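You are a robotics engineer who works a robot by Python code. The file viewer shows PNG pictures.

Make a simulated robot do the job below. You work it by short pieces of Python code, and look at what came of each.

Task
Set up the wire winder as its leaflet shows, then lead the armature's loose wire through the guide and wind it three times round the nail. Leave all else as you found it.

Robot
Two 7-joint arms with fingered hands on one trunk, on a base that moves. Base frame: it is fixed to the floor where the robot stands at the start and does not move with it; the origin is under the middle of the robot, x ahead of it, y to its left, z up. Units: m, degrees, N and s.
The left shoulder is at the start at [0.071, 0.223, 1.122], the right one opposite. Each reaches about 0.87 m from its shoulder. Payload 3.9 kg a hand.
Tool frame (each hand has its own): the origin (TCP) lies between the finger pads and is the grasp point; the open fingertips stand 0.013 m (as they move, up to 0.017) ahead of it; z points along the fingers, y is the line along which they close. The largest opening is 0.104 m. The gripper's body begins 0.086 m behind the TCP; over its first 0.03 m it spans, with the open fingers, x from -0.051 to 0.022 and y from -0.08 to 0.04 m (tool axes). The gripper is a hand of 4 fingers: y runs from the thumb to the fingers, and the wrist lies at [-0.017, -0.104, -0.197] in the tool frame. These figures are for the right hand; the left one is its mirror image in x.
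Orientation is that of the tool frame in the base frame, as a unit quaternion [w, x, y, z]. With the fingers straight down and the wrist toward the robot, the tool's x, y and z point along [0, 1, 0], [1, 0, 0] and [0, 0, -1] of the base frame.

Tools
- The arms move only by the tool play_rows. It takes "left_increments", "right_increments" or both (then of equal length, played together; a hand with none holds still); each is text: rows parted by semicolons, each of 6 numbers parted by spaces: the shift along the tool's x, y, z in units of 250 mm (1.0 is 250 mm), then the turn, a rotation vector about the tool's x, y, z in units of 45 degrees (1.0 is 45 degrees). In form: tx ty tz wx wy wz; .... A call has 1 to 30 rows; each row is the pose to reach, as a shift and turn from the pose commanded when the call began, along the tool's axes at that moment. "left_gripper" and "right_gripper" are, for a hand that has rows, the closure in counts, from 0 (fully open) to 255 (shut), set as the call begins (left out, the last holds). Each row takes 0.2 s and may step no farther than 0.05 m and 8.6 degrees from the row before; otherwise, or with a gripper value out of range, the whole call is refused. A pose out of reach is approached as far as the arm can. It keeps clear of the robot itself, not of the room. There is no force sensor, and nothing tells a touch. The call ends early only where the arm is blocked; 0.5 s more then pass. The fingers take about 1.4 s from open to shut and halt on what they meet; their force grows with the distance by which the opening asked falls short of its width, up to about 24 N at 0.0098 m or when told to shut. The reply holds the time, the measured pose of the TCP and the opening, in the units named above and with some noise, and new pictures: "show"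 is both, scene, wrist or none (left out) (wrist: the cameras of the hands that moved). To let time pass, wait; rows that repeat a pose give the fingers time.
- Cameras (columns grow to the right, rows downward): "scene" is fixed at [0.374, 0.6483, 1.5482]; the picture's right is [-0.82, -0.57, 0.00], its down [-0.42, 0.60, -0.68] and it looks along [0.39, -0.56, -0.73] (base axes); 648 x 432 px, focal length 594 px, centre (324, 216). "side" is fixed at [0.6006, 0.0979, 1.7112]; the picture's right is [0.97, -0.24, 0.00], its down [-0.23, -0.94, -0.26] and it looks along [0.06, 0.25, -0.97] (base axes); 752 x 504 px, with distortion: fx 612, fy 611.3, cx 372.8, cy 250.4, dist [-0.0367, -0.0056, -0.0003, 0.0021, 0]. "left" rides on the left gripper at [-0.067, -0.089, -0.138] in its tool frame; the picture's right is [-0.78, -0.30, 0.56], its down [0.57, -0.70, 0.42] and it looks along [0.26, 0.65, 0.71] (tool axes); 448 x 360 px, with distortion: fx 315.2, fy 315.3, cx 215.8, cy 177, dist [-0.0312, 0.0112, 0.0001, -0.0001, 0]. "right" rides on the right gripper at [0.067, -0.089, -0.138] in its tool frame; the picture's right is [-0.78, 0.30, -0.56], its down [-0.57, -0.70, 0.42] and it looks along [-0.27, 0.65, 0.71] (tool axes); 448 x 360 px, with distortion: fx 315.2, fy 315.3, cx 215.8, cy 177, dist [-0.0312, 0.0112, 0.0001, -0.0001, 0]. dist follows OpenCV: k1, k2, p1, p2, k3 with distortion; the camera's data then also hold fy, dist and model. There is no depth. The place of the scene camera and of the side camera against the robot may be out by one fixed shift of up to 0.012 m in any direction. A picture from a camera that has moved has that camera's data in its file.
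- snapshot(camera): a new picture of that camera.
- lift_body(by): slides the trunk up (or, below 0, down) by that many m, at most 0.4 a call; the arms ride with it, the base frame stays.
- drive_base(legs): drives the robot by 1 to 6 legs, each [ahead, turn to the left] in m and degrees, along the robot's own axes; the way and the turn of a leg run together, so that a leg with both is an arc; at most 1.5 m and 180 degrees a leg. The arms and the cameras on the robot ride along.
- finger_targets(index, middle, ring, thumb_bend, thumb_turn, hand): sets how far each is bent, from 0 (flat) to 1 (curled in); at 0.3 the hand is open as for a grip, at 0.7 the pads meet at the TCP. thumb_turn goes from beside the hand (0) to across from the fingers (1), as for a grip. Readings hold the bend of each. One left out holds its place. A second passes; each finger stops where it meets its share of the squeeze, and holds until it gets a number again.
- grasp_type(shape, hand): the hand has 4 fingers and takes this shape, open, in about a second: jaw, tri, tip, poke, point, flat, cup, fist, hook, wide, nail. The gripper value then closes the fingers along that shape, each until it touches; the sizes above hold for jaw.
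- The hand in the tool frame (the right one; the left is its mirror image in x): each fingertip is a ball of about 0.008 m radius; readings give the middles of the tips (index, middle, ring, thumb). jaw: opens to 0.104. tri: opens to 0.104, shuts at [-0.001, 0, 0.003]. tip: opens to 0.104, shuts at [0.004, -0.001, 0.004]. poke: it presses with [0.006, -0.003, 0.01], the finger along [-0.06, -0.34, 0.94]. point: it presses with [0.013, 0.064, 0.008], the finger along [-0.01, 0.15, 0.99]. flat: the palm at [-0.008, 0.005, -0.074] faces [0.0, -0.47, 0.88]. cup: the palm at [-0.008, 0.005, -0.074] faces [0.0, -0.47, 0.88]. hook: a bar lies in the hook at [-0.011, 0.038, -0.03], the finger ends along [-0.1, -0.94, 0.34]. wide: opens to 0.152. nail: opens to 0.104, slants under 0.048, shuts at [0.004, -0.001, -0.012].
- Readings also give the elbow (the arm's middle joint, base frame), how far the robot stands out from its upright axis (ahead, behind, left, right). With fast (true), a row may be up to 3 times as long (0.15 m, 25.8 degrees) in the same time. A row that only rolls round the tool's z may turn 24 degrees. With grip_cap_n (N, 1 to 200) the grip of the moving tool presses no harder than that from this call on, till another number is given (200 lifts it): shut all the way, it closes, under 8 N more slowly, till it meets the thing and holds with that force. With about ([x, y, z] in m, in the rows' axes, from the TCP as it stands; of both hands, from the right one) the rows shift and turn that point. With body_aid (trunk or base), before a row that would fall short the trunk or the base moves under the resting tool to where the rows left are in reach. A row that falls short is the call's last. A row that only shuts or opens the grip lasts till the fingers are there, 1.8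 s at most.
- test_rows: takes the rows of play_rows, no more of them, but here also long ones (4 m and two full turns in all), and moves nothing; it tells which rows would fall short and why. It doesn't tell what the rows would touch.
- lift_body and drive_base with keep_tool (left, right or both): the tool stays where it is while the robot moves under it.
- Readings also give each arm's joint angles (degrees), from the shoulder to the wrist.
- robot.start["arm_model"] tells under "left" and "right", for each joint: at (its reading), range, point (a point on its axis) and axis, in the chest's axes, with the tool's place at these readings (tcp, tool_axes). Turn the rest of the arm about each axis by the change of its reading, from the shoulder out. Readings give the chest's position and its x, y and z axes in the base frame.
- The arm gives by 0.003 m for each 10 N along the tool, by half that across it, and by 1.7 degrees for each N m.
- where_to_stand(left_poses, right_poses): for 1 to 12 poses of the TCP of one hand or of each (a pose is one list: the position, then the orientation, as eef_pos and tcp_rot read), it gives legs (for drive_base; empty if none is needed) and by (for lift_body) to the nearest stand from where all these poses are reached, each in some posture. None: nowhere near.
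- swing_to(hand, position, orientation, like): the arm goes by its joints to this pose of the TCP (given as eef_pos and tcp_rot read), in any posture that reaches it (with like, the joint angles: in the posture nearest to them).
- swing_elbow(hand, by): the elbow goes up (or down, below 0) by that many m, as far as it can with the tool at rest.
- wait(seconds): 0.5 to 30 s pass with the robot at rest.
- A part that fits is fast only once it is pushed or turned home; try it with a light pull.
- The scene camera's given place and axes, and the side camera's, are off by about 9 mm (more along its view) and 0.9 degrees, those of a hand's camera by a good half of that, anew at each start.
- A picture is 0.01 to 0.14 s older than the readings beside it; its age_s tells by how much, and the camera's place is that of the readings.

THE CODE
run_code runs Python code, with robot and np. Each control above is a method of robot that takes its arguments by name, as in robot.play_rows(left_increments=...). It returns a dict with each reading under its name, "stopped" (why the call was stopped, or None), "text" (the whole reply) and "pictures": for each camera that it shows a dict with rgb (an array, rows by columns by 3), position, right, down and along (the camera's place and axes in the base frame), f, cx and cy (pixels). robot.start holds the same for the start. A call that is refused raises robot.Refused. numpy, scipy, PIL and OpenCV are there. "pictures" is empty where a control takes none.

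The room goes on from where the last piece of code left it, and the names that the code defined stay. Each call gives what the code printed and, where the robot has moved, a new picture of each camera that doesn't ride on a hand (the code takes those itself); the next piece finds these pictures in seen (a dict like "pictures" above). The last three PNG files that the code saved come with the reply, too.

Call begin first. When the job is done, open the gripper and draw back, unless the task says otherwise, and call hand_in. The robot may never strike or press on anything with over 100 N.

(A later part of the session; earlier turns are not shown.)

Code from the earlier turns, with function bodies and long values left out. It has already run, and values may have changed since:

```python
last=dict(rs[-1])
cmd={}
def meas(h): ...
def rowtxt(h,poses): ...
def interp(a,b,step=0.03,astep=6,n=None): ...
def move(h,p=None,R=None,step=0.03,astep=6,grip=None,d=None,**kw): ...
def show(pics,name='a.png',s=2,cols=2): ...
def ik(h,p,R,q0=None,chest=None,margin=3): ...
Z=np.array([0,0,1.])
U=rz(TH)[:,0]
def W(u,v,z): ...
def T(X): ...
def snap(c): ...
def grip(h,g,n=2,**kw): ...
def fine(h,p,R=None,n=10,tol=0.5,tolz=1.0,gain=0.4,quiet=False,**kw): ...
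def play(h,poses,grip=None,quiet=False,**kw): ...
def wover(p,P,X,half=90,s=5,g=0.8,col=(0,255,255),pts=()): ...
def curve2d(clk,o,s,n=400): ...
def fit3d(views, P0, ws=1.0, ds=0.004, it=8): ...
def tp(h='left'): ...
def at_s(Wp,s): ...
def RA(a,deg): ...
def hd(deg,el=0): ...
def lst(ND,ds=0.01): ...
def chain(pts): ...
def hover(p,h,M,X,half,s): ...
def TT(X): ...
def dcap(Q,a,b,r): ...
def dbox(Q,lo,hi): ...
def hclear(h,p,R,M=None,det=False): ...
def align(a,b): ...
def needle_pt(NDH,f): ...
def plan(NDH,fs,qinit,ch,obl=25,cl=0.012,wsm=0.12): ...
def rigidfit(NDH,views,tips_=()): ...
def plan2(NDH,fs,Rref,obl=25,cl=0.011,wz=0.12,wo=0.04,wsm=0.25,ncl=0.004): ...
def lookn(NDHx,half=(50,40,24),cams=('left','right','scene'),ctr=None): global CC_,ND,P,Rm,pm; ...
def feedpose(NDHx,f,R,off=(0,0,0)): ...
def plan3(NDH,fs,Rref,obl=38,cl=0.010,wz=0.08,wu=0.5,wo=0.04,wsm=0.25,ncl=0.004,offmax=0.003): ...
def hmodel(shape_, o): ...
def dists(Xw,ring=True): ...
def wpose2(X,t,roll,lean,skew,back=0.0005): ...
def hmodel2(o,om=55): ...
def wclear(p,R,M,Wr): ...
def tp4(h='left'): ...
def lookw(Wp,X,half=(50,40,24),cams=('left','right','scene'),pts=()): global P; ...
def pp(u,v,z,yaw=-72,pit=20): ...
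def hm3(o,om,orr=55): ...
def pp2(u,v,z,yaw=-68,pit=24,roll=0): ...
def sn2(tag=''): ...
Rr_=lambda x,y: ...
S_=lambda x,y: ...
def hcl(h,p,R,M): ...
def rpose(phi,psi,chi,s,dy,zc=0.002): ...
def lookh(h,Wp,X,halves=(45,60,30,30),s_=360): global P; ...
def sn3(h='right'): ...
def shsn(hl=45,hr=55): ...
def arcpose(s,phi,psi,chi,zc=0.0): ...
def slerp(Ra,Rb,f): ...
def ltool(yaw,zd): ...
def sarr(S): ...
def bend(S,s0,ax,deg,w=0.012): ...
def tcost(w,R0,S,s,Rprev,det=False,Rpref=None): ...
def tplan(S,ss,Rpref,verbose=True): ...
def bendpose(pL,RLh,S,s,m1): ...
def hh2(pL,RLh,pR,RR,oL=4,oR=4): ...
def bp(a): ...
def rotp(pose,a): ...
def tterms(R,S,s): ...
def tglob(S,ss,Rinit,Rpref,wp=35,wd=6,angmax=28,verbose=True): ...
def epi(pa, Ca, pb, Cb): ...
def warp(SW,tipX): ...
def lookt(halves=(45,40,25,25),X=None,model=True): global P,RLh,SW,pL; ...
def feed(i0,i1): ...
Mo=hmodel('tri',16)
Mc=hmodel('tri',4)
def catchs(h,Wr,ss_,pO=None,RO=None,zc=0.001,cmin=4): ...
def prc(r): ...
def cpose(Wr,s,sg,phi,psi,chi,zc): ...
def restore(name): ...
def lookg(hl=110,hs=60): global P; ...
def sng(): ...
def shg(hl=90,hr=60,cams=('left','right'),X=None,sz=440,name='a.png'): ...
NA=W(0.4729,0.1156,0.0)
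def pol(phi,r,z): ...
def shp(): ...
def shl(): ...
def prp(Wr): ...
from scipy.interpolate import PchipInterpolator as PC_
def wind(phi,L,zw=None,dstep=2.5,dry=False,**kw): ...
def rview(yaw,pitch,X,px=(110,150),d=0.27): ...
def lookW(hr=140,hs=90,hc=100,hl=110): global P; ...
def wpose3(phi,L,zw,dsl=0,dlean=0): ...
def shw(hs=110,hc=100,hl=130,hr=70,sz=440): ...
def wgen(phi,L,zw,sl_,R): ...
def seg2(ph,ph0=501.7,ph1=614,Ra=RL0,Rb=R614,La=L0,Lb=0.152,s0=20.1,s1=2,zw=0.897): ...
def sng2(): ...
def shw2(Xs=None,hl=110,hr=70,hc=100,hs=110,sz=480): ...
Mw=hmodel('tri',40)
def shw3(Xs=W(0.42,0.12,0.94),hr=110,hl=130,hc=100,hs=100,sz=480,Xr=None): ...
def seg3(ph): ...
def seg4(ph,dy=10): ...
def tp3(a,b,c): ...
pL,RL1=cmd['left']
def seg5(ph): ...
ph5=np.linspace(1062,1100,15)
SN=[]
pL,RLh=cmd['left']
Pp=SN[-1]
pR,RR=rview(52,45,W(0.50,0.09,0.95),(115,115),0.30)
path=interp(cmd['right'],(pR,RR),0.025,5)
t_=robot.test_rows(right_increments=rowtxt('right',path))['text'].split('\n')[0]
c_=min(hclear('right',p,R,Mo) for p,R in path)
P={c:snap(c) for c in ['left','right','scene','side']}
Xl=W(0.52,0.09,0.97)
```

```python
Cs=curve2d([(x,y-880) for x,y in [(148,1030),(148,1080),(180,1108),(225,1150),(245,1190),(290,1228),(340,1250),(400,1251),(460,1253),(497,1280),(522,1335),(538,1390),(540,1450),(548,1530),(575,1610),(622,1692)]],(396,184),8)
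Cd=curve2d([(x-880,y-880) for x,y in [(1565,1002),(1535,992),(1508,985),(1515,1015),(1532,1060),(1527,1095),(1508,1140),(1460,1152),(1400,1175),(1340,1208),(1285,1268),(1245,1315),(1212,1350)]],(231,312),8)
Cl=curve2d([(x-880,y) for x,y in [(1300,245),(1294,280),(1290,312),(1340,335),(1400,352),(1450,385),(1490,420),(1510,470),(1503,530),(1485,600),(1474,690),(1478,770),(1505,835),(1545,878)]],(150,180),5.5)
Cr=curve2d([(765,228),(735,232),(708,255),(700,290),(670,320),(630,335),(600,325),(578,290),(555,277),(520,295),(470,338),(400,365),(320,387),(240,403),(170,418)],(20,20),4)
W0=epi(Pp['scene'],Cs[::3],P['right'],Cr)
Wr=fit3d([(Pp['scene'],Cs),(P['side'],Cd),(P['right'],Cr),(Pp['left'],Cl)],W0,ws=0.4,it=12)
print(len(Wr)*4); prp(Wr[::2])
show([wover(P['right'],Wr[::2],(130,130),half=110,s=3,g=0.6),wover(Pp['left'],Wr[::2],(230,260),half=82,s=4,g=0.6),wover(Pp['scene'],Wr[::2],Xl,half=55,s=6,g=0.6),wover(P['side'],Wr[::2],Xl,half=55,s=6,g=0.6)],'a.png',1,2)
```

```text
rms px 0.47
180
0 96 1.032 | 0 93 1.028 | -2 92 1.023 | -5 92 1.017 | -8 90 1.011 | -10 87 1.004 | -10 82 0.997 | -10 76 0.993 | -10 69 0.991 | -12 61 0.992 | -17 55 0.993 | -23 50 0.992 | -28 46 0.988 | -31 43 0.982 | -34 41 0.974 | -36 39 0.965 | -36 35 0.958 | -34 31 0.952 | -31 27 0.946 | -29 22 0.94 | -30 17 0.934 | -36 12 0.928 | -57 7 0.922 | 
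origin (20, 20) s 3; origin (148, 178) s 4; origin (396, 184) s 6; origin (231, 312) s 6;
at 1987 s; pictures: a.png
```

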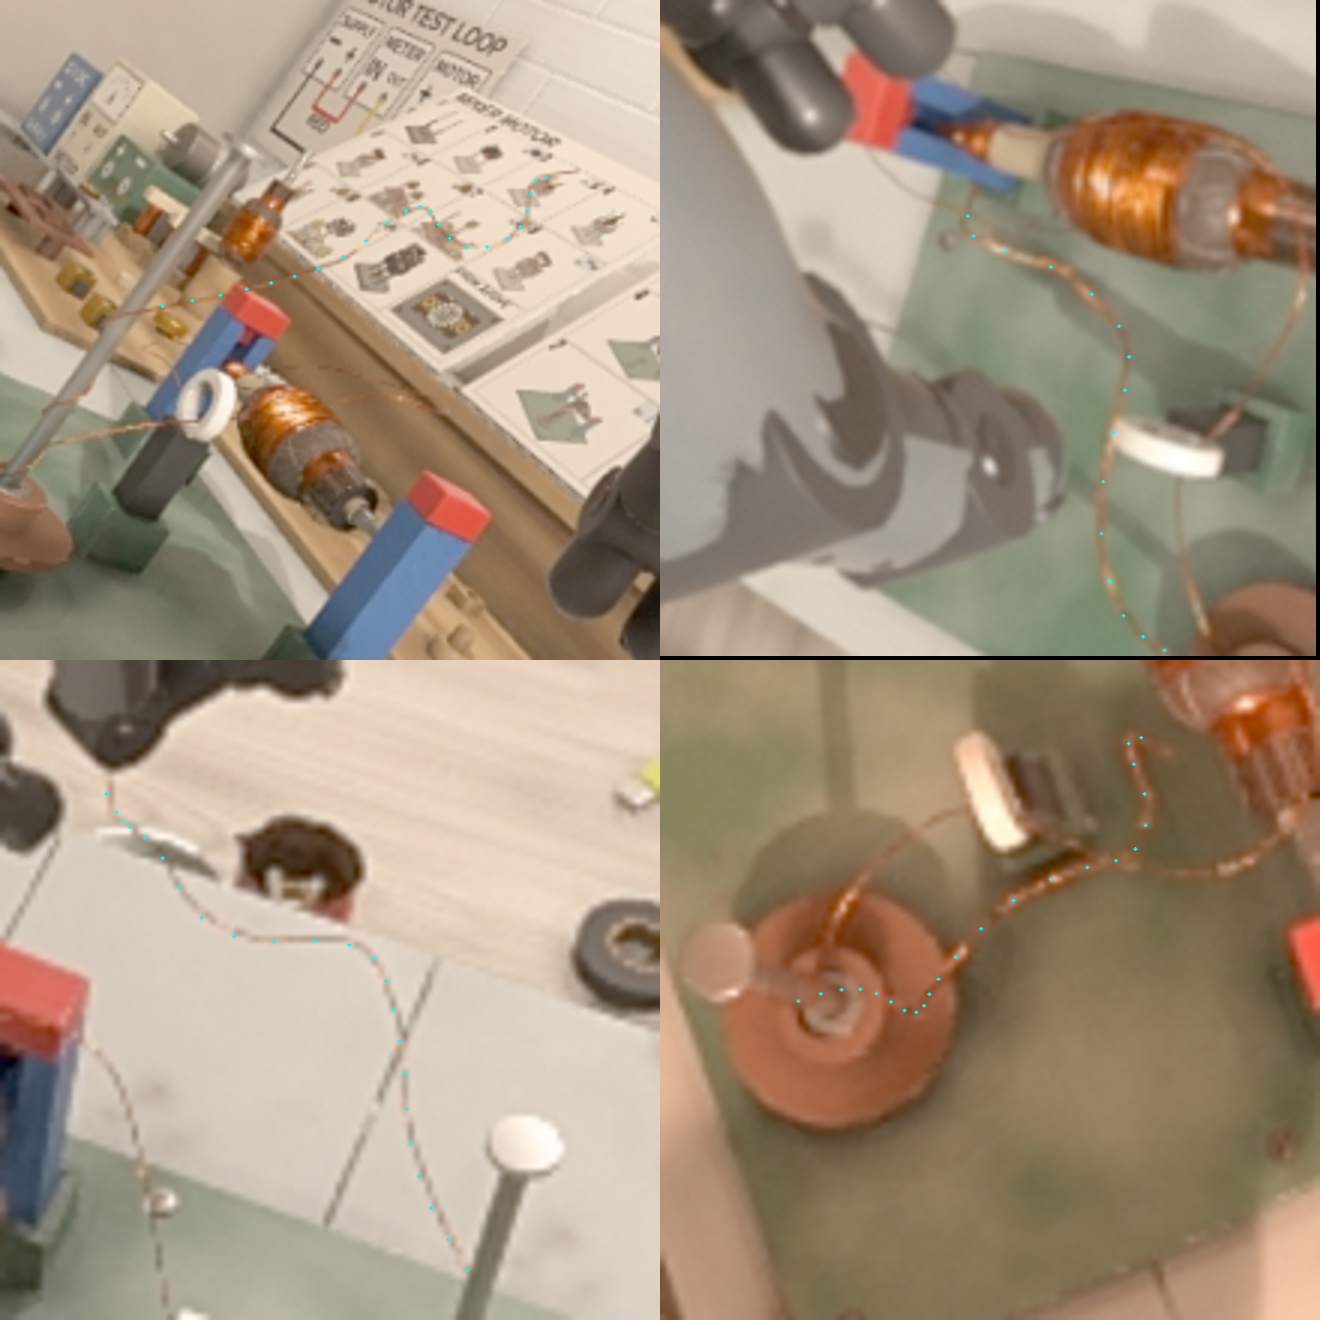

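```python
for s in (0.060,0.066):
  for ph in (-20,0,20):
    for psi in (0,15):
      for chi in (-10,0,10):
        p,R=cpose(Wr,s,-1,ph,psi,chi,0.0005); q,e=ik('left',p,R,[10,25,-10,100,60,-100,-50]); dt=R.T@(NA+0.922*Z-p); dt/=np.linalg.norm(dt)
        print(s,ph,psi,chi,T(p),'y',T(R[:,1]).round(2),'z',T(R[:,2]).round(2),np.round(q),round(e,1),'wc',round(min(wclear(p-k*0.01*R[:,2],R,Mo,Wr) for k in range(1,8))*1000,1),'clr',round(hclear('left',p,R,Mo)*1000),'al',round(np.degrees(np.arctan2(dt[0],dt[1]))%360),'gam',round(np.degrees(np.arccos(dt[2]))))
```

```text
0.06 -20 0 -10 [0.5395 0.1033 0.9918] y [ 0.07 -0.94 -0.34] z [-0.17  0.33 -0.93] [ 24.  23. -20.  92.  48. -99. -42.] 0.0 wc 6.2 clr 47 al 278 gam 35
0.06 -20 0 0 [0.5394 0.1033 0.9918] y [ 0.07 -0.94 -0.34] z [ 0.01  0.34 -0.94] [ 19.  24. -22. 100.  42. -94. -45.] 0.0 wc 6.6 clr 47 al 277 gam 44
0.06 -20 0 10 [0.5394 0.1032 0.9918] y [ 0.07 -0.94 -0.34] z [ 0.18  0.35 -0.92] [ 13.  24. -23. 107.  34. -89. -50.] 0.0 wc 7.3 clr 47 al 276 gam 54
0.06 -20 15 -10 [0.5395 0.1032 0.9918] y [-0.19 -0.92 -0.34] z [-0.17  0.37 -0.91] [  30.   23.  -23.   85.   54. -104.  -54.] 0.0 wc 5.3 clr 43 al 296 gam 35
0.06 -20 15 0 [0.5394 0.1033 0.9918] y [-0.19 -0.92 -0.34] z [ 0.01  0.34 -0.94] [ 24.  25. -23.  94.  50. -99. -57.] 0.0 wc 4.4 clr 43 al 292 gam 44
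0.06 -20 15 10 [0.5394 0.1033 0.9918] y [-0.19 -0.92 -0.34] z [ 0.18  0.31 -0.94] [ 18.  27. -24. 103.  46. -93. -61.] 0.0 wc 3.4 clr 43 al 289 gam 54
0.06 0 0 -10 [0.5395 0.1034 0.9918] y [ 0.06 -1.    0.  ] z [-0.15 -0.01 -0.99] [ 18.  22.  -8.  93.  62. -94. -54.] 0.0 wc 4.4 clr 48 al 253 gam 36
0.06 0 0 0 [0.5394 0.1034 0.9918] y [ 0.06 -1.    0.  ] z [ 0.03  0.   -1.  ] [ 12.  22.  -9. 102.  56. -87. -57.] 0.0 wc 4.7 clr 48 al 256 gam 46
0.06 0 0 10 [0.5393 0.1034 0.9918] y [ 0.06 -1.    0.  ] z [ 0.2   0.01 -0.98] [  6.  22. -11. 109.  51. -80. -61.] 0.0 wc 5.5 clr 49 al 258 gam 55
0.06 0 15 -10 [0.5395 0.1034 0.9918] y [-0.2  -0.98 -0.01] z [-0.14  0.04 -0.99] [  24.   23.  -11.   86.   66. -100.  -66.] 0.0 wc 5.1 clr 44 al 272 gam 36
0.06 0 15 0 [0.5394 0.1034 0.9918] y [-0.2  -0.98 -0.01] z [ 0.03  0.   -1.  ] [ 17.  24. -11.  96.  63. -94. -69.] 0.0 wc 3.9 clr 44 al 271 gam 46
0.06 0 15 10 [0.5393 0.1034 0.9918] y [-0.2  -0.98 -0.01] z [ 0.2  -0.03 -0.98] [ 11.  25. -11. 103.  60. -86. -74.] 0.0 wc 2.7 clr 45 al 271 gam 56
0.06 20 0 -10 [0.5395 0.1036 0.9918] y [ 0.05 -0.94  0.34] z [-0.13 -0.35 -0.93] [ 15.  19.   3.  87.  76. -93. -68.] 0.0 wc 1.1 clr 47 al 236 gam 45
0.06 20 0 0 [0.5394 0.1036 0.9918] y [ 0.05 -0.94  0.34] z [ 0.05 -0.34 -0.94] [  9.  18.   3.  96.  73. -86. -71.] 0.0 wc 2.6 clr 47 al 240 gam 53
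0.06 20 0 10 [0.5393 0.1036 0.9918] y [ 0.05 -0.94  0.34] z [ 0.22 -0.32 -0.92] [  3.  16.   3. 103.  69. -79. -76.] 0.0 wc 3.8 clr 47 al 243 gam 62
0.06 20 15 -10 [0.5395 0.1036 0.9918] y [-0.21 -0.92  0.32] z [-0.12 -0.3  -0.95] [  21.   21.   -0.   81.   78. -100.  -79.] 0.0 wc 4.7 clr 46 al 253 gam 44
0.06 20 15 0 [0.5394 0.1036 0.9918] y [-0.21 -0.92  0.32] z [ 0.05 -0.34 -0.94] [ 14.  20.   1.  90.  76. -93. -83.] 0.0 wc 3.8 clr 46 al 255 gam 53
0.06 20 15 10 [0.5393 0.1036 0.9917] y [-0.21 -0.92  0.32] z [ 0.22 -0.37 -0.9 ] [  8.  19.   2.  98.  75. -87. -89.] 0.0 wc 2.8 clr 46 al 257 gam 63
0.066 -20 0 -10 [0.5337 0.1024 0.9926] y [ 0.17 -0.92 -0.34] z [-0.32  0.27 -0.91] [  25.   21.  -17.   89.   50. -101.  -35.] 0.0 wc 5.4 clr 42 al 272 gam 22
0.066 -20 0 0 [0.5337 0.1024 0.9926] y [ 0.17 -0.92 -0.34] z [-0.15  0.32 -0.94] [ 20.  22. -20.  97.  44. -97. -37.] 0.0 wc 5.9 clr 43 al 271 gam 32
0.066 -20 0 10 [0.5336 0.1023 0.9926] y [ 0.17 -0.92 -0.34] z [ 0.02  0.35 -0.94] [ 16.  23. -22. 104.  37. -92. -40.] 0.0 wc 6.9 clr 43 al 271 gam 42
0.066 -20 15 -10 [0.5337 0.1024 0.9926] y [-0.08 -0.95 -0.31] z [-0.32  0.32 -0.89] [  31.   21.  -19.   80.   57. -106.  -47.] 0.0 wc 6.6 clr 41 al 293 gam 23
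0.066 -20 15 0 [0.5337 0.1024 0.9926] y [-0.08 -0.95 -0.31] z [-0.15  0.32 -0.94] [  25.   23.  -20.   91.   53. -101.  -50.] 0.0 wc 5.5 clr 40 al 286 gam 32
0.066 -20 15 10 [0.5336 0.1024 0.9926] y [-0.08 -0.95 -0.31] z [ 0.02  0.31 -0.95] [ 20.  25. -21. 100.  48. -96. -53.] 0.0 wc 4.3 clr 40 al 283 gam 42
0.066 0 0 -10 [0.5337 0.1025 0.9926] y [ 0.22 -0.98 -0.  ] z [-0.25 -0.06 -0.97] [ 17.  21.  -6.  93.  61. -94. -45.] 0.0 wc 3.3 clr 40 al 235 gam 28
0.066 0 0 0 [0.5336 0.1025 0.9926] y [ 0.22 -0.98 -0.  ] z [-0.08 -0.02 -1.  ] [ 12.  21.  -8. 101.  55. -88. -47.] 0.0 wc 4.6 clr 40 al 243 gam 37
0.066 0 0 10 [0.5335 0.1025 0.9926] y [ 0.22 -0.98 -0.  ] z [ 0.09  0.02 -1.  ] [  6.  21. -10. 108.  48. -82. -50.] 0.0 wc 5.7 clr 41 al 247 gam 46
0.066 0 15 -10 [0.5337 0.1025 0.9926] y [-0.04 -1.    0.02] z [-0.26 -0.01 -0.97] [  23.   22.   -9.   85.   67. -100.  -57.] 0.0 wc 6.9 clr 43 al 254 gam 27
0.066 0 15 0 [0.5336 0.1025 0.9926] y [-0.04 -1.    0.02] z [-0.08 -0.02 -1.  ] [ 17.  23.  -9.  95.  63. -94. -60.] 0.0 wc 5.8 clr 43 al 258 gam 37
0.066 0 15 10 [0.5335 0.1025 0.9926] y [-0.04 -1.    0.02] z [ 0.09 -0.03 -1.  ] [ 11.  23.  -9. 103.  58. -87. -64.] 0.0 wc 4.9 clr 43 al 260 gam 47
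0.066 20 0 -10 [0.5337 0.1027 0.9926] y [ 0.23 -0.91  0.34] z [-0.17 -0.38 -0.91] [ 12.  17.   5.  90.  75. -91. -58.] 0.0 wc -1.1 clr 39 al 218 gam 42
0.066 20 0 0 [0.5336 0.1027 0.9926] y [ 0.23 -0.91  0.34] z [-0.   -0.35 -0.94] [  6.  16.   4.  99.  70. -84. -61.] 0.0 wc 1.5 clr 39 al 225 gam 49
0.066 20 0 10 [0.5335 0.1027 0.9926] y [ 0.23 -0.91  0.34] z [ 0.16 -0.31 -0.94] [  0.  15.   2. 107.  64. -76. -64.] 0.0 wc 5.0 clr 39 al 230 gam 56
0.066 20 15 -10 [0.5337 0.1027 0.9926] y [-0.03 -0.94  0.35] z [-0.18 -0.34 -0.92] [ 18.  19.   2.  83.  78. -97. -70.] 0.0 wc -1.5 clr 42 al 235 gam 40
0.066 20 15 0 [0.5336 0.1027 0.9926] y [-0.03 -0.94  0.35] z [-0.   -0.35 -0.94] [ 11.  19.   3.  93.  75. -91. -74.] 0.0 wc 3.0 clr 43 al 240 gam 49
0.066 20 15 10 [0.5335 0.1027 0.9926] y [-0.03 -0.94  0.35] z [ 0.17 -0.35 -0.92] [  5.  17.   3. 101.  72. -84. -78.] 0.0 wc 5.2 clr 43 al 244 gam 58
at 1987 s; pictures: none, as the robot has not moved
```

```python
pC,RC=cpose(Wr,0.062,-1,-10,0,5,0.0005)
print(T(pC),T(RC[:,1]).round(2),T(RC[:,2]).round(2))
pH=pC-0.085*RC[:,2]
path=interp(cmd['left'],(pH,RC),0.02,4); tail=interp(path[-1],(pC-0.025*RC[:,2],RC),0.012,5)
t_=robot.test_rows(left_increments=rowtxt('left',path+tail+[(pC,RC)]))['text'].split('\n')[0]
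print(t_[:200],[round(wclear(p,R,Mw,Wr)*1000) for p,R in path],[round(wclear(p,R,Mo,Wr)*1000) for p,R in tail],hh2(pC,RC,*meas('right'),20,20))
if 'every' in t_:
    r=play('left',path,grip=200); print(np.round(last['left_joint angles']))
    r=play('left',tail[:2])
    P0={c:snap(c) for c in ['left','right','scene','side']}
    r=play('left',tail[2:]); print(np.round(last['left_joint angles']))
    P={c:snap(c) for c in ['left','right','scene','side']}
    X=at_s(Wr,0.07)[0]
    show([wover(p_[c],Wr[::2],X,half=h_,s=320/h_,g=0.6) for p_ in (P0,P) for c,h_ in (('left',90),('right',70),('scene',55))],'a.png',1,3)
```

```text
[0.5374 0.1032 0.992 ] [ 0.11 -0.98 -0.17] [ 0.04  0.18 -0.98]
every row is in reach [112, 99, 87, 75, 65, 57, 48, 40, 35, 35, 39, 47, 58, 54] [40, 32, 26, 19, 12] 98
left uvz [0.5345 0.0892 1.0769] err mm [0.3 1.2 1.3] deg [ 0.2 -0.1 -0. ] w 0.0226
[ 25.  47. -28. 115.  66. -81. -30.]
left uvz [0.536  0.0934 1.0525] err mm [0.9 1.1 0.5] deg [ 0.2 -0.1  0.1] w 0.0226
left uvz [0.5379 0.1    1.0169] err mm [1.4 1.3 0.3] deg [ 0.2 -0.1  0.1] w 0.0226
[ 21.  46. -31. 109.  63. -75. -35.]
origin (178, 160) s 3.5555555555555554; origin (95, 22) s 4.571428571428571; origin (389, 175) s 5.818181818181818; origin (152, 145) s 3.5555555555555554; origin (95, 22) s 4.571428571428571; origin (389, 175) s 5.818181818181818;
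at 1992 s; pictures: scene, side, a.png
```

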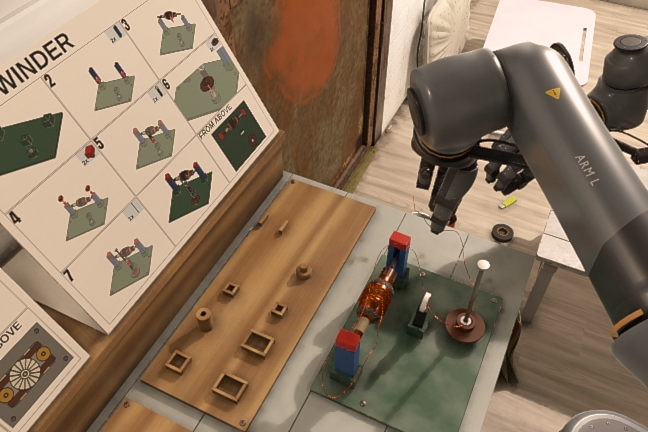

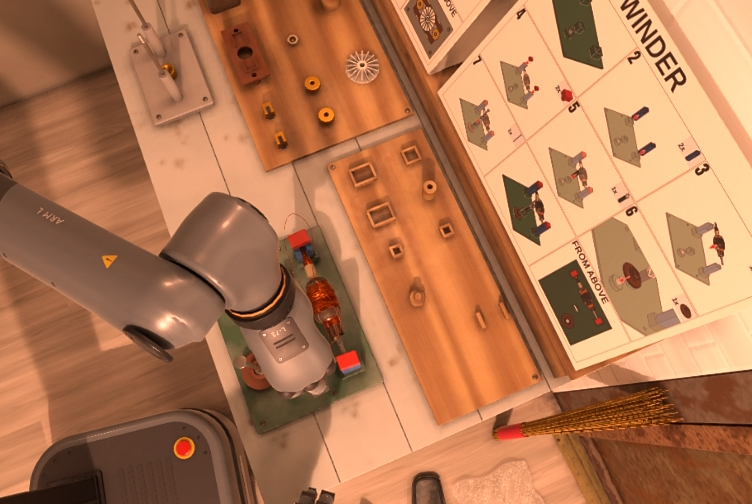

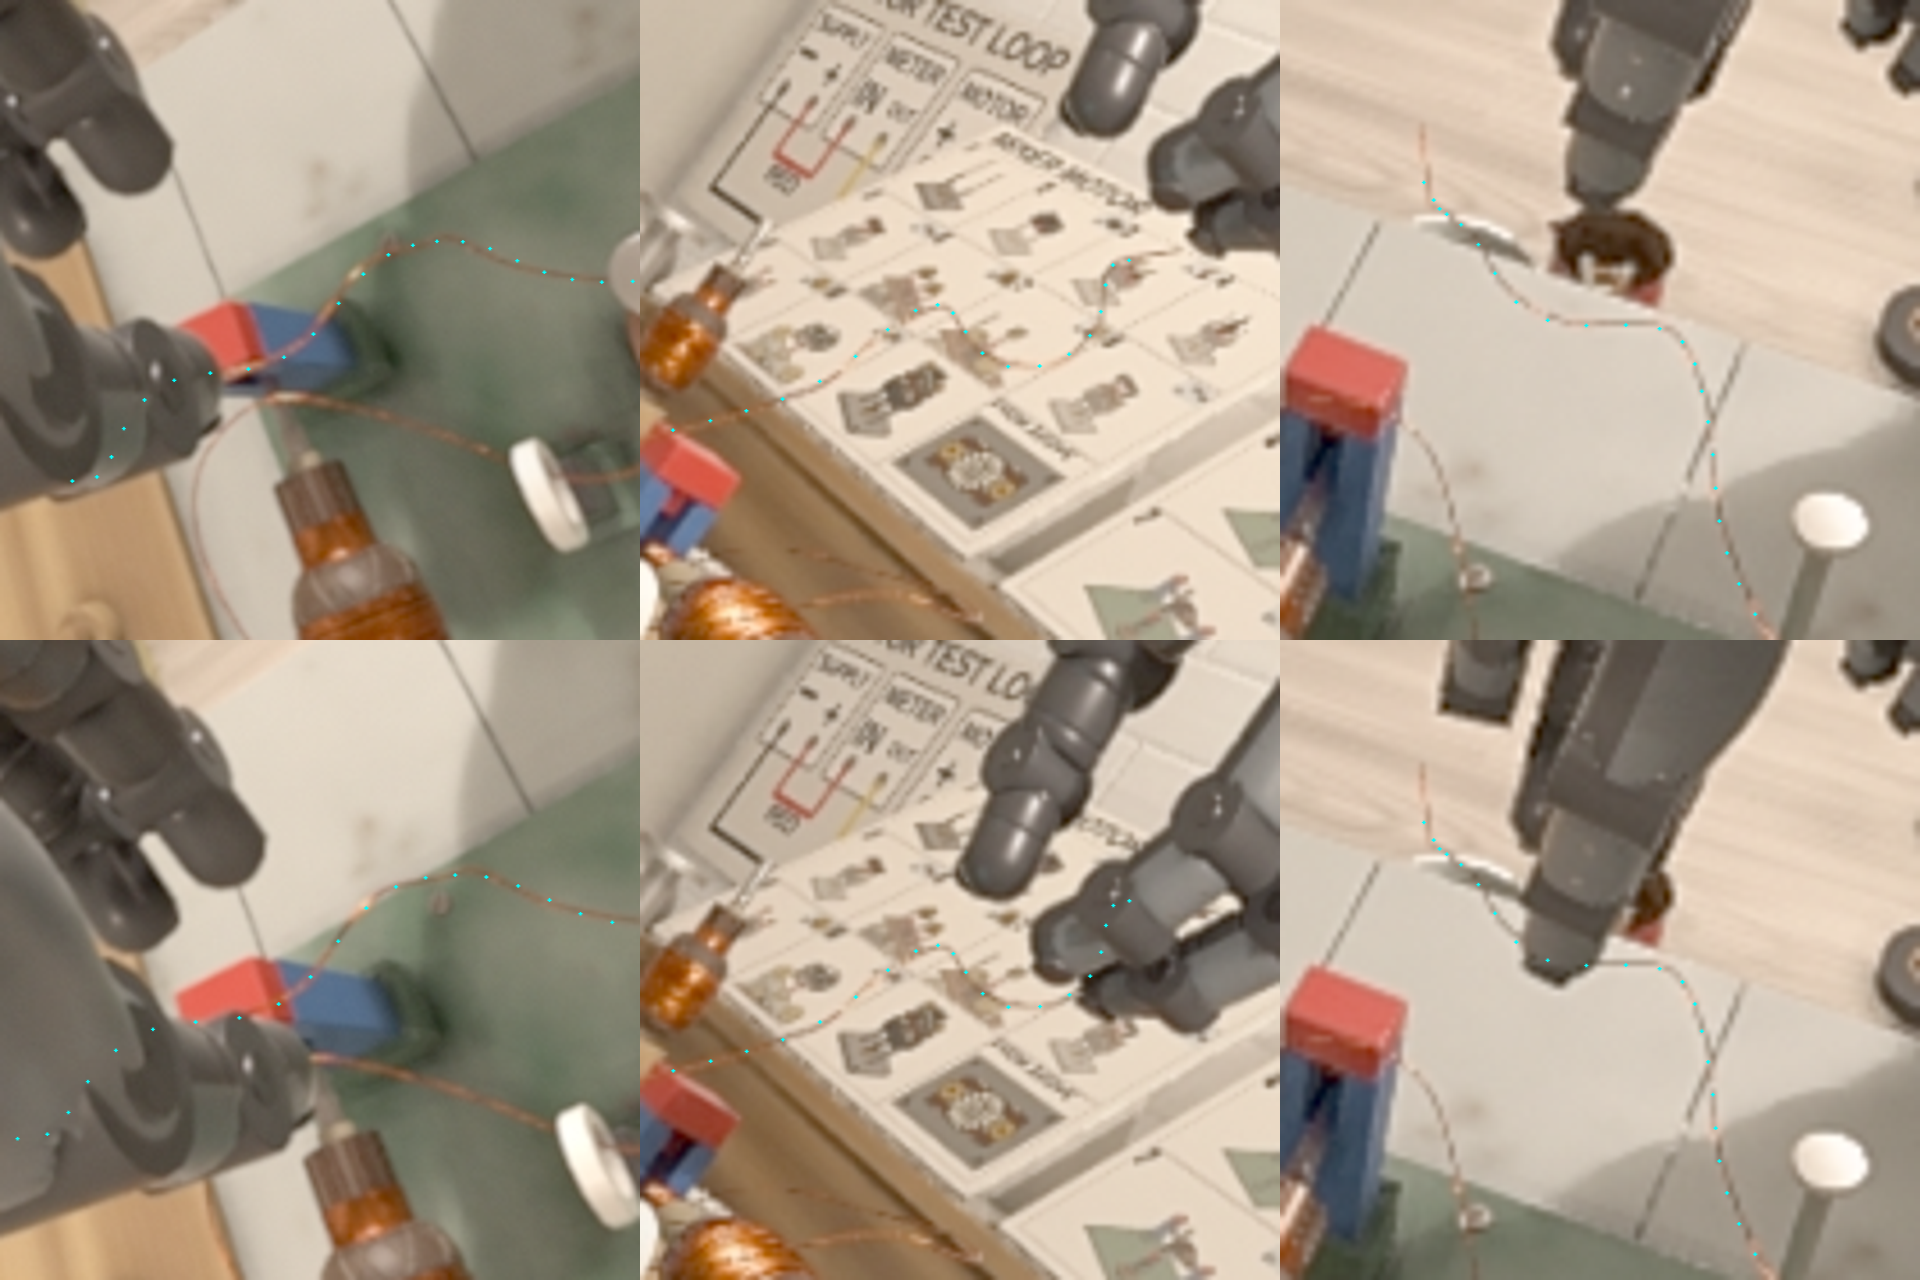

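```python
r=move('left',pC-0.01*RC[:,2],RC,step=0.008)
r=fine('left',pC,RC,step=0.005,n=14,tolz=0.5)
P0={c:snap(c) for c in ['left','right']}
print(grip('left',238,3,grip_cap_n=6)[0],tp())
print(grip('left',255,3)[0],tp())
P1={c:snap(c) for c in ['left','right']}
pL,RL0=cmd['left']; d_=T(pL)-T(NA); ph0=np.degrees(np.arctan2(d_[1],d_[0]))+1080; r0=np.hypot(*d_[:2]); print(ph0,r0)
K6=np.array([[ph0,r0,pL[2],-83,0],[1100,0.079,0.981,-64,4],[1130,0.088,0.969,-42,8],[1170,0.091,0.957,-13,10],[1215,0.090,0.949,10,8],[1280,0.088,0.946,26,3]]); k6=PC_(K6[:,0],K6[:,1:])
def seg6(ph):
    r_,z_,yaw,ln=k6(ph); z=-Z*np.cos(np.radians(ln))-hd(ph)*np.sin(np.radians(ln)); R=ltool(yaw,z)
    if ph<1110: R=slerp(RA(Z,yaw+83)@RL0,R,(ph-ph0)/(1110-ph0))
    p=NA+z_*Z+r_*hd(ph); dt=R.T@(NA+0.925*Z-p); D=np.linalg.norm(dt); dt/=D
    return p,R,dict(al=round(np.degrees(np.arctan2(dt[0],dt[1]))%360),gam=round(np.degrees(np.arccos(dt[2]))),D=round(D*1000))
ph6=np.linspace(ph0,1280,71); path=[seg6(ph)[:2] for ph in ph6[1:]]
q=np.array(last['left_joint angles'])
for ph in ph6[::7]:
    q,e=ik('left',*seg6(ph)[:2],q); print(round(ph),seg6(ph)[2],round(hclear('left',*seg6(ph)[:2],Mc)*1000),hh2(*seg6(ph)[:2],*meas('right'),4,20),np.round(q),round(e,1))
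t_=robot.test_rows(left_increments=rowtxt('left',path[1::3]))['text'].split('\n')[0]; print(t_[:200])
r=play('left',path[:7]); print(tp())
P={c:snap(c) for c in ['left','right']}
show([wover(p_[c],None,X,half=h_,s=320/h_,g=0.6) for c,h_,X in (('left',100,(250,225)),('right',90,(135,105))) for p_ in (P0,P1,P)],'a.png',1,3)
```

```text
left uvz [0.5386 0.1027 1.0028] err mm [1.5 1.4 1. ] deg [ 0.2 -0.1 -0.1] w 0.0226
left uvz [0.5376 0.1035 0.9915] off [ 0.1  0.3 -0.5] [ 0.11 -0.08 -0.01] w 0.0226 it 10
0.0074 [[-8.8, 10.9, 4.0], [10.3, 11.6, 3.1], [0.6, -10.2, 3.2]]
0.0 [[-7.7, 2.9, 4.7], [10.5, 0.8, 3.7], [-0.4, -3.5, 3.2]]
1067.9107896548549 0.06481944236089632
1068 {'al': 262, 'gam': 45, 'D': 93} 43 103 [ 20.  45. -32. 106.  63. -72. -38.] 0.0
1089 {'al': 265, 'gam': 51, 'D': 96} 50 135 [ 15.  45. -26. 105.  63. -68. -32.] 0.0
1110 {'al': 267, 'gam': 52, 'D': 98} 57 171 [  7.  45. -19. 106.  64. -62. -24.] 0.0
1132 {'al': 272, 'gam': 56, 'D': 98} 60 200 [ -3.  44. -15. 111.  55. -57. -10.] 0.0
1153 {'al': 277, 'gam': 58, 'D': 97} 63 220 [-14.  37. -10. 117.  40. -55.   5.] 0.0
1174 {'al': 284, 'gam': 61, 'D': 96} 61 229 [-24.  26.  -9. 123.  20. -53.  16.] 0.0
1195 {'al': 294, 'gam': 64, 'D': 94} 55 228 [-32.  14. -13. 126.  -1. -52.  25.] 0.0
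1216 {'al': 306, 'gam': 67, 'D': 93} 47 214 [-38.   3. -19. 126. -21. -50.  33.] 0.0
1238 {'al': 320, 'gam': 69, 'D': 92} 38 186 [-42.  -6. -25. 123. -39. -49.  42.] 0.0
1259 {'al': 336, 'gam': 72, 'D': 91} 31 153 [-43. -11. -30. 118. -53. -53.  51.] 0.0
1280 {'al': 354, 'gam': 74, 'D': 90} 30 121 [-40. -16. -32. 113. -59. -58.  55.] 0.0
every row is in reach
left uvz [0.548  0.1287 0.9839] err mm [ 1.3  1.3 -0.9] deg [ 0.2 -0.2  0.4] w 0.0
[[-7.7, 2.9, 4.7], [10.8, 0.0, 2.8], [1.6, -4.2, 3.1]]
origin (150, 125) s 3.2; origin (150, 125) s 3.2; origin (150, 125) s 3.2; origin (45, 15) s 3.5555555555555554; origin (45, 15) s 3.5555555555555554; origin (45, 15) s 3.5555555555555554;
at 2003 s; pictures: scene, side, a.png
```

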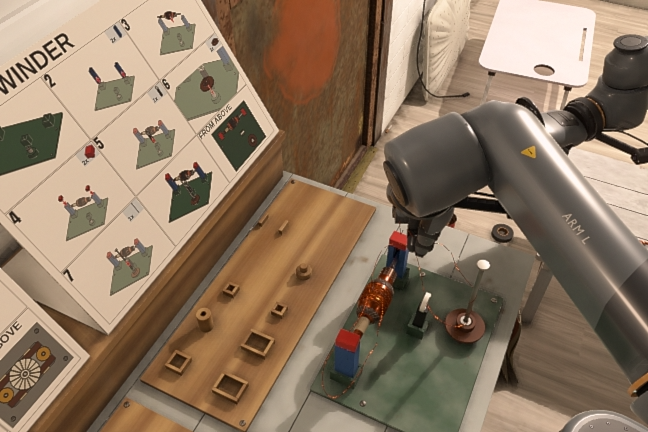

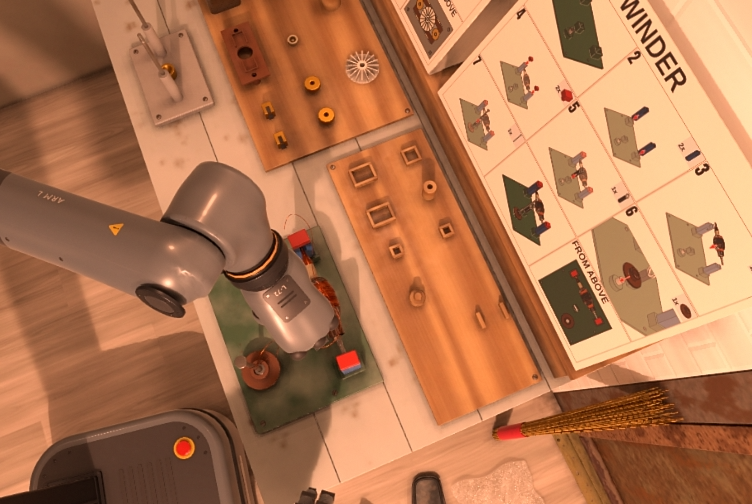

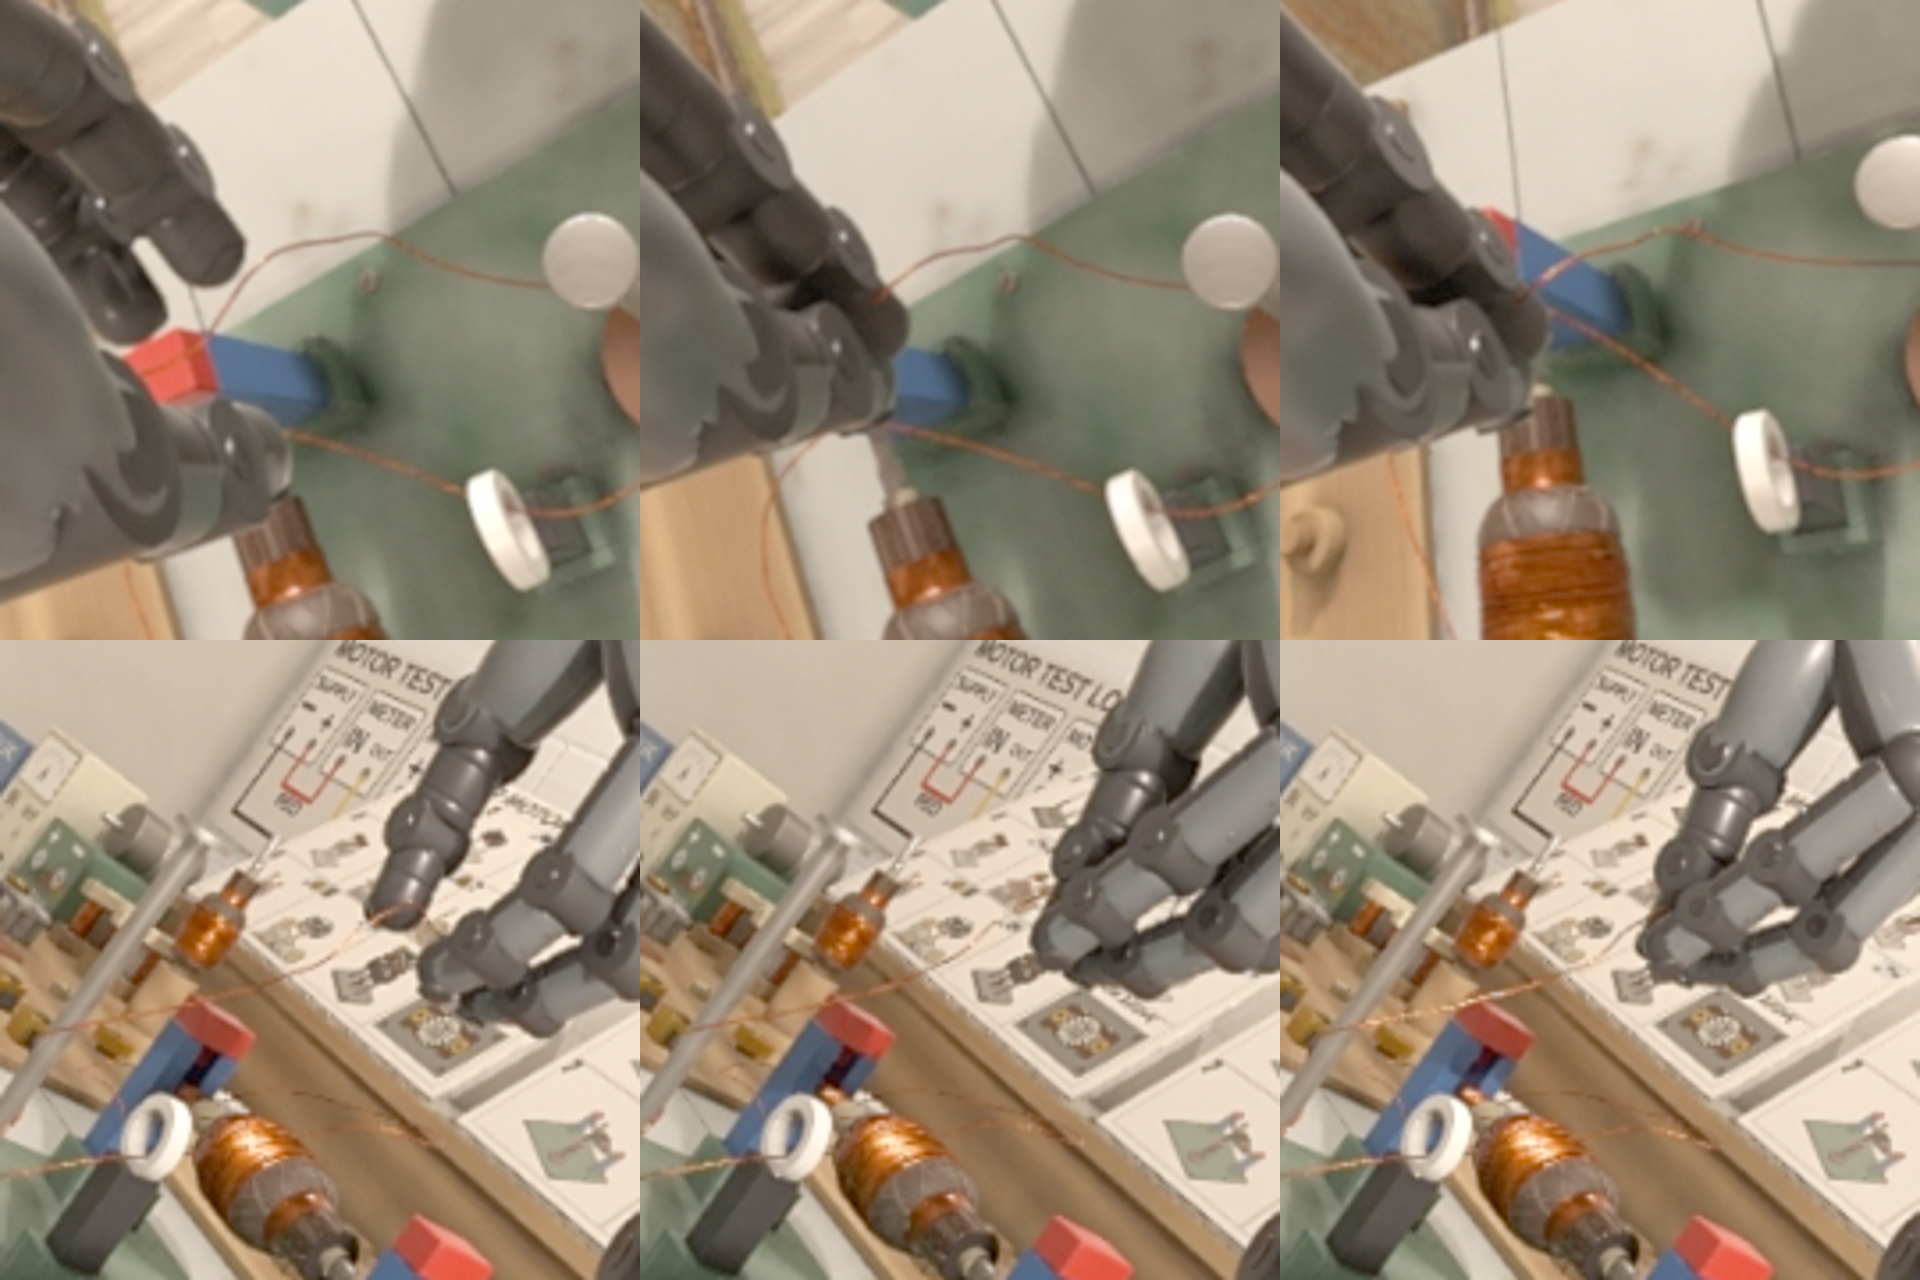

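```python
SN=[]
def shw4(sz=480,Xs=W(0.47,0.15,0.94)):
    ims=[]
    for s in SN:
        ims+= [wover(s['right'],None,(100,110),half=100,s=sz/200,g=0.6),wover(s['left'],None,(310,225),half=135,s=sz/270,g=0.6),wover(s['scene'],None,Xs,half=80,s=sz/160,g=0.6),wover(s['side'],None,Xs,half=90,s=sz/180,g=0.6)]
    show(ims,'a.png',1,4); print()
for a,b in ((7,16),(16,26),(26,36)):
    t_=robot.test_rows(left_increments=rowtxt('left',path[a:b]))['text'].split('\n')[0]
    if 'every' not in t_: print(t_); break
    r=play('left',path[a:b]); print(round(ph6[b]),tp(),np.round(last['left_joint angles'])); sng2()
shw4()
```

```text
left uvz [0.5417 0.1674 0.9757] err mm [0.6 1.5 1.3] deg [ 0.2 -0.3  0. ] w 0.0
1116 [[-7.7, 2.9, 4.7], [10.8, 0.0, 2.8], [1.6, -4.2, 3.1]] [  4.  46. -18. 107.  62. -60. -20.]
left uvz [0.5089 0.1992 0.9643] err mm [0.4 1.1 0.9] deg [ 0.3 -0.2  0. ] w 0.0
1147 [[-7.7, 2.9, 4.7], [10.8, 0.0, 2.8], [1.6, -4.2, 3.1]] [-11.  40. -12. 116.  44. -55.   1.]
left uvz [0.4633 0.2067 0.9554] err mm [ 1.5  0.8 -0. ] deg [ 0.1 -0.1  0.2] w 0.0
1177 [[-7.7, 2.9, 4.7], [10.8, 0.0, 2.8], [1.6, -4.2, 3.1]] [-25.  27. -11. 124.  17. -52.  20.]
origin (0, 10) s 2.4; origin (175, 90) s 1.7777777777777777; origin (392, 223) s 3.0; origin (145, 249) s 2.6666666666666665; origin (0, 10) s 2.4; origin (175, 90) s 1.7777777777777777; origin (392, 223) s 3.0; origin (145, 249) s 2.6666666666666665; origin (0, 10) s 2.4; origin (175, 90) s 1.7777777777777777; origin (392, 223) s 3.0; origin (145, 249) s 2.6666666666666665;
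at 2010 s; pictures: scene, side, a.png
```

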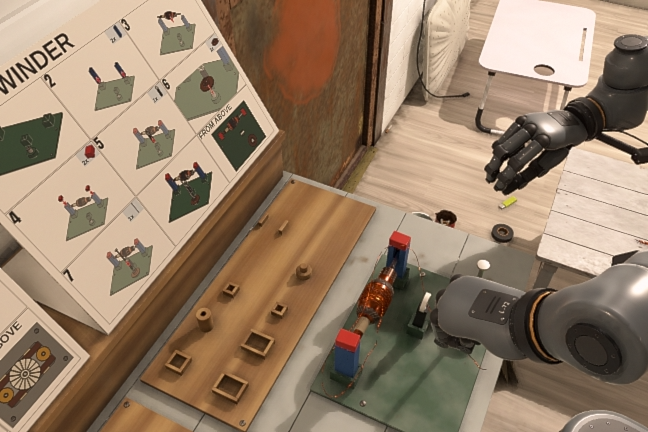

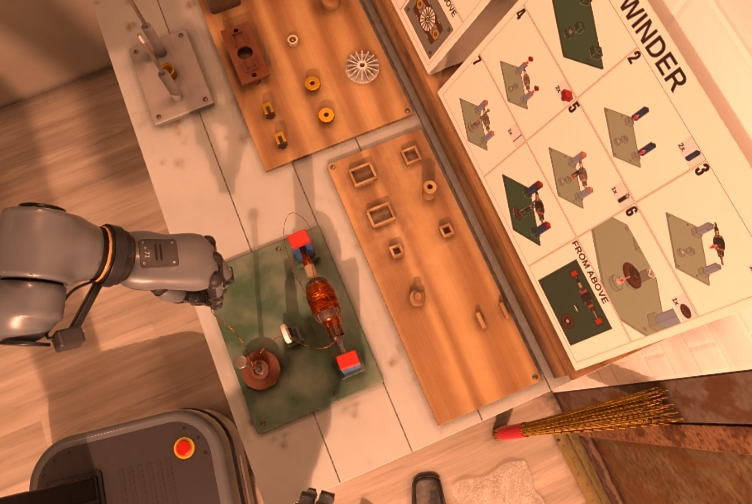

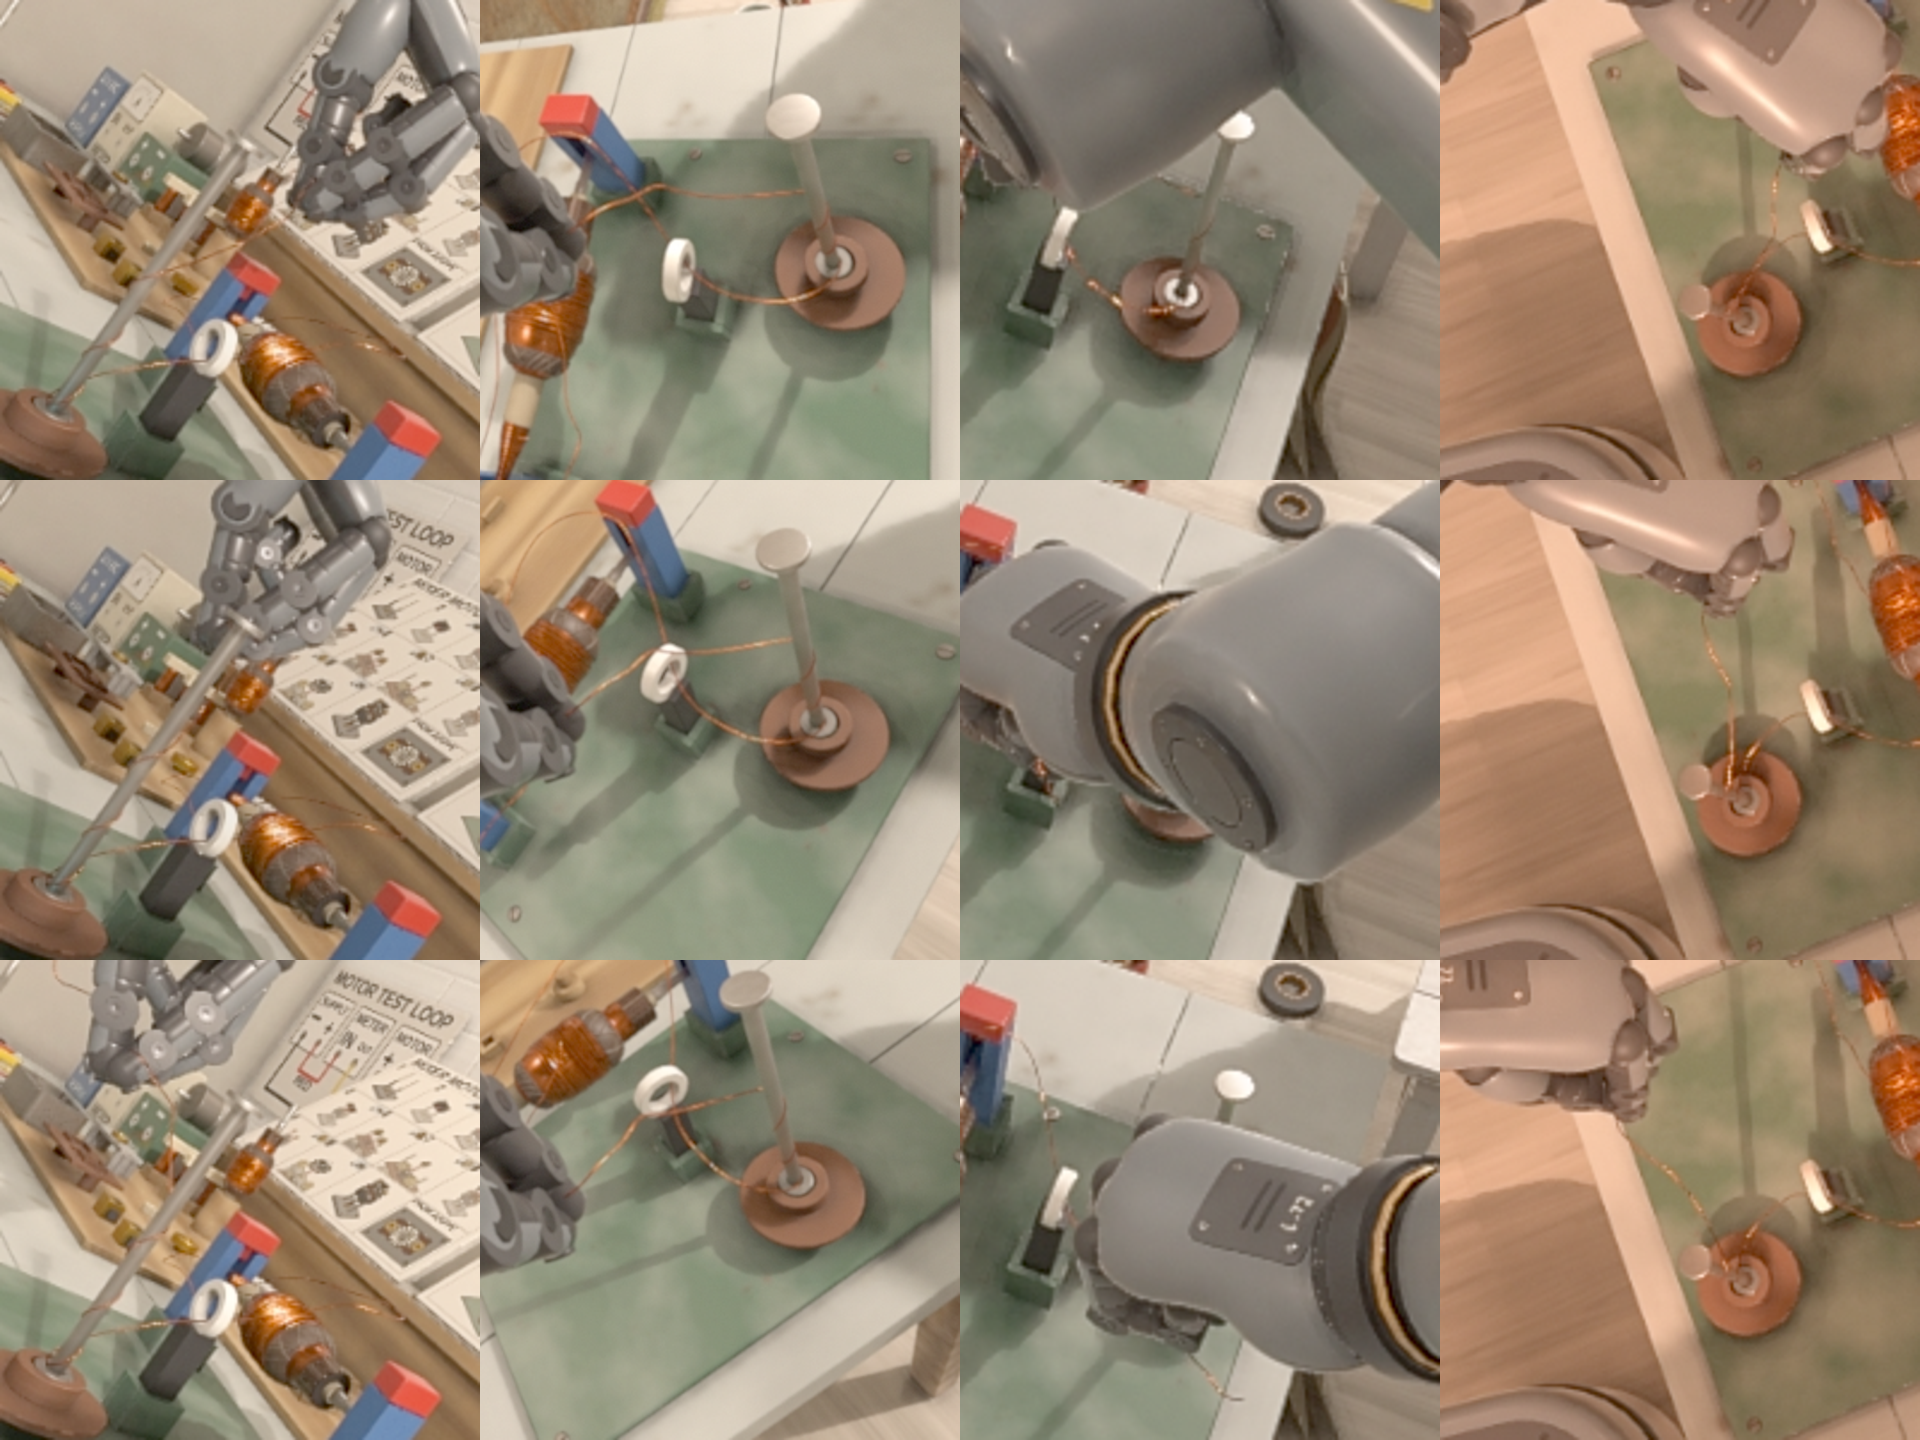

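```python
SN=[]
for a,b in ((36,46),(46,56),(56,66)):
    t_=robot.test_rows(left_increments=rowtxt('left',path[a:b]))['text'].split('\n')[0]
    if 'every' not in t_: print(t_); break
    r=play('left',path[a:b]); print(round(ph6[b]),tp(),np.round(last['left_joint angles'])); sng2()
shw4(Xs=W(0.44,0.13,0.94))
```

```text
left uvz [0.419  0.1883 0.9503] err mm [0.7 0.9 0.5] deg [ 0.1 -0.1  0.1] w 0.0
1207 [[-7.7, 2.9, 4.7], [10.8, 0.0, 2.8], [1.6, -4.2, 3.1]] [-35.  13. -18. 127. -14. -51.  36.]
left uvz [0.391  0.151  0.9469] err mm [ 0.7  1.4 -0.5] deg [ 0.3 -0.   0.3] w 0.0
1238 [[-7.7, 2.9, 4.7], [10.8, 0.0, 2.8], [1.6, -4.2, 3.1]] [-36.  13. -30. 124. -38. -57.  60.]
left uvz [0.3859 0.1034 0.9444] err mm [ 0.6 -0.1 -1.7] deg [ 0.3 -0.1 -0.1] w 0.0
1268 [[-7.7, 2.9, 4.7], [10.8, 0.0, 2.8], [1.6, -4.2, 3.1]] [-27.  14. -40. 118. -44. -73.  73.]
origin (0, 10) s 2.4; origin (175, 90) s 1.7777777777777777; origin (421, 219) s 3.0; origin (128, 273) s 2.6666666666666665; origin (0, 10) s 2.4; origin (175, 90) s 1.7777777777777777; origin (421, 219) s 3.0; origin (128, 273) s 2.6666666666666665; origin (0, 10) s 2.4; origin (175, 90) s 1.7777777777777777; origin (421, 219) s 3.0; origin (128, 273) s 2.6666666666666665;
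at 2018 s; pictures: scene, side, a.png
```

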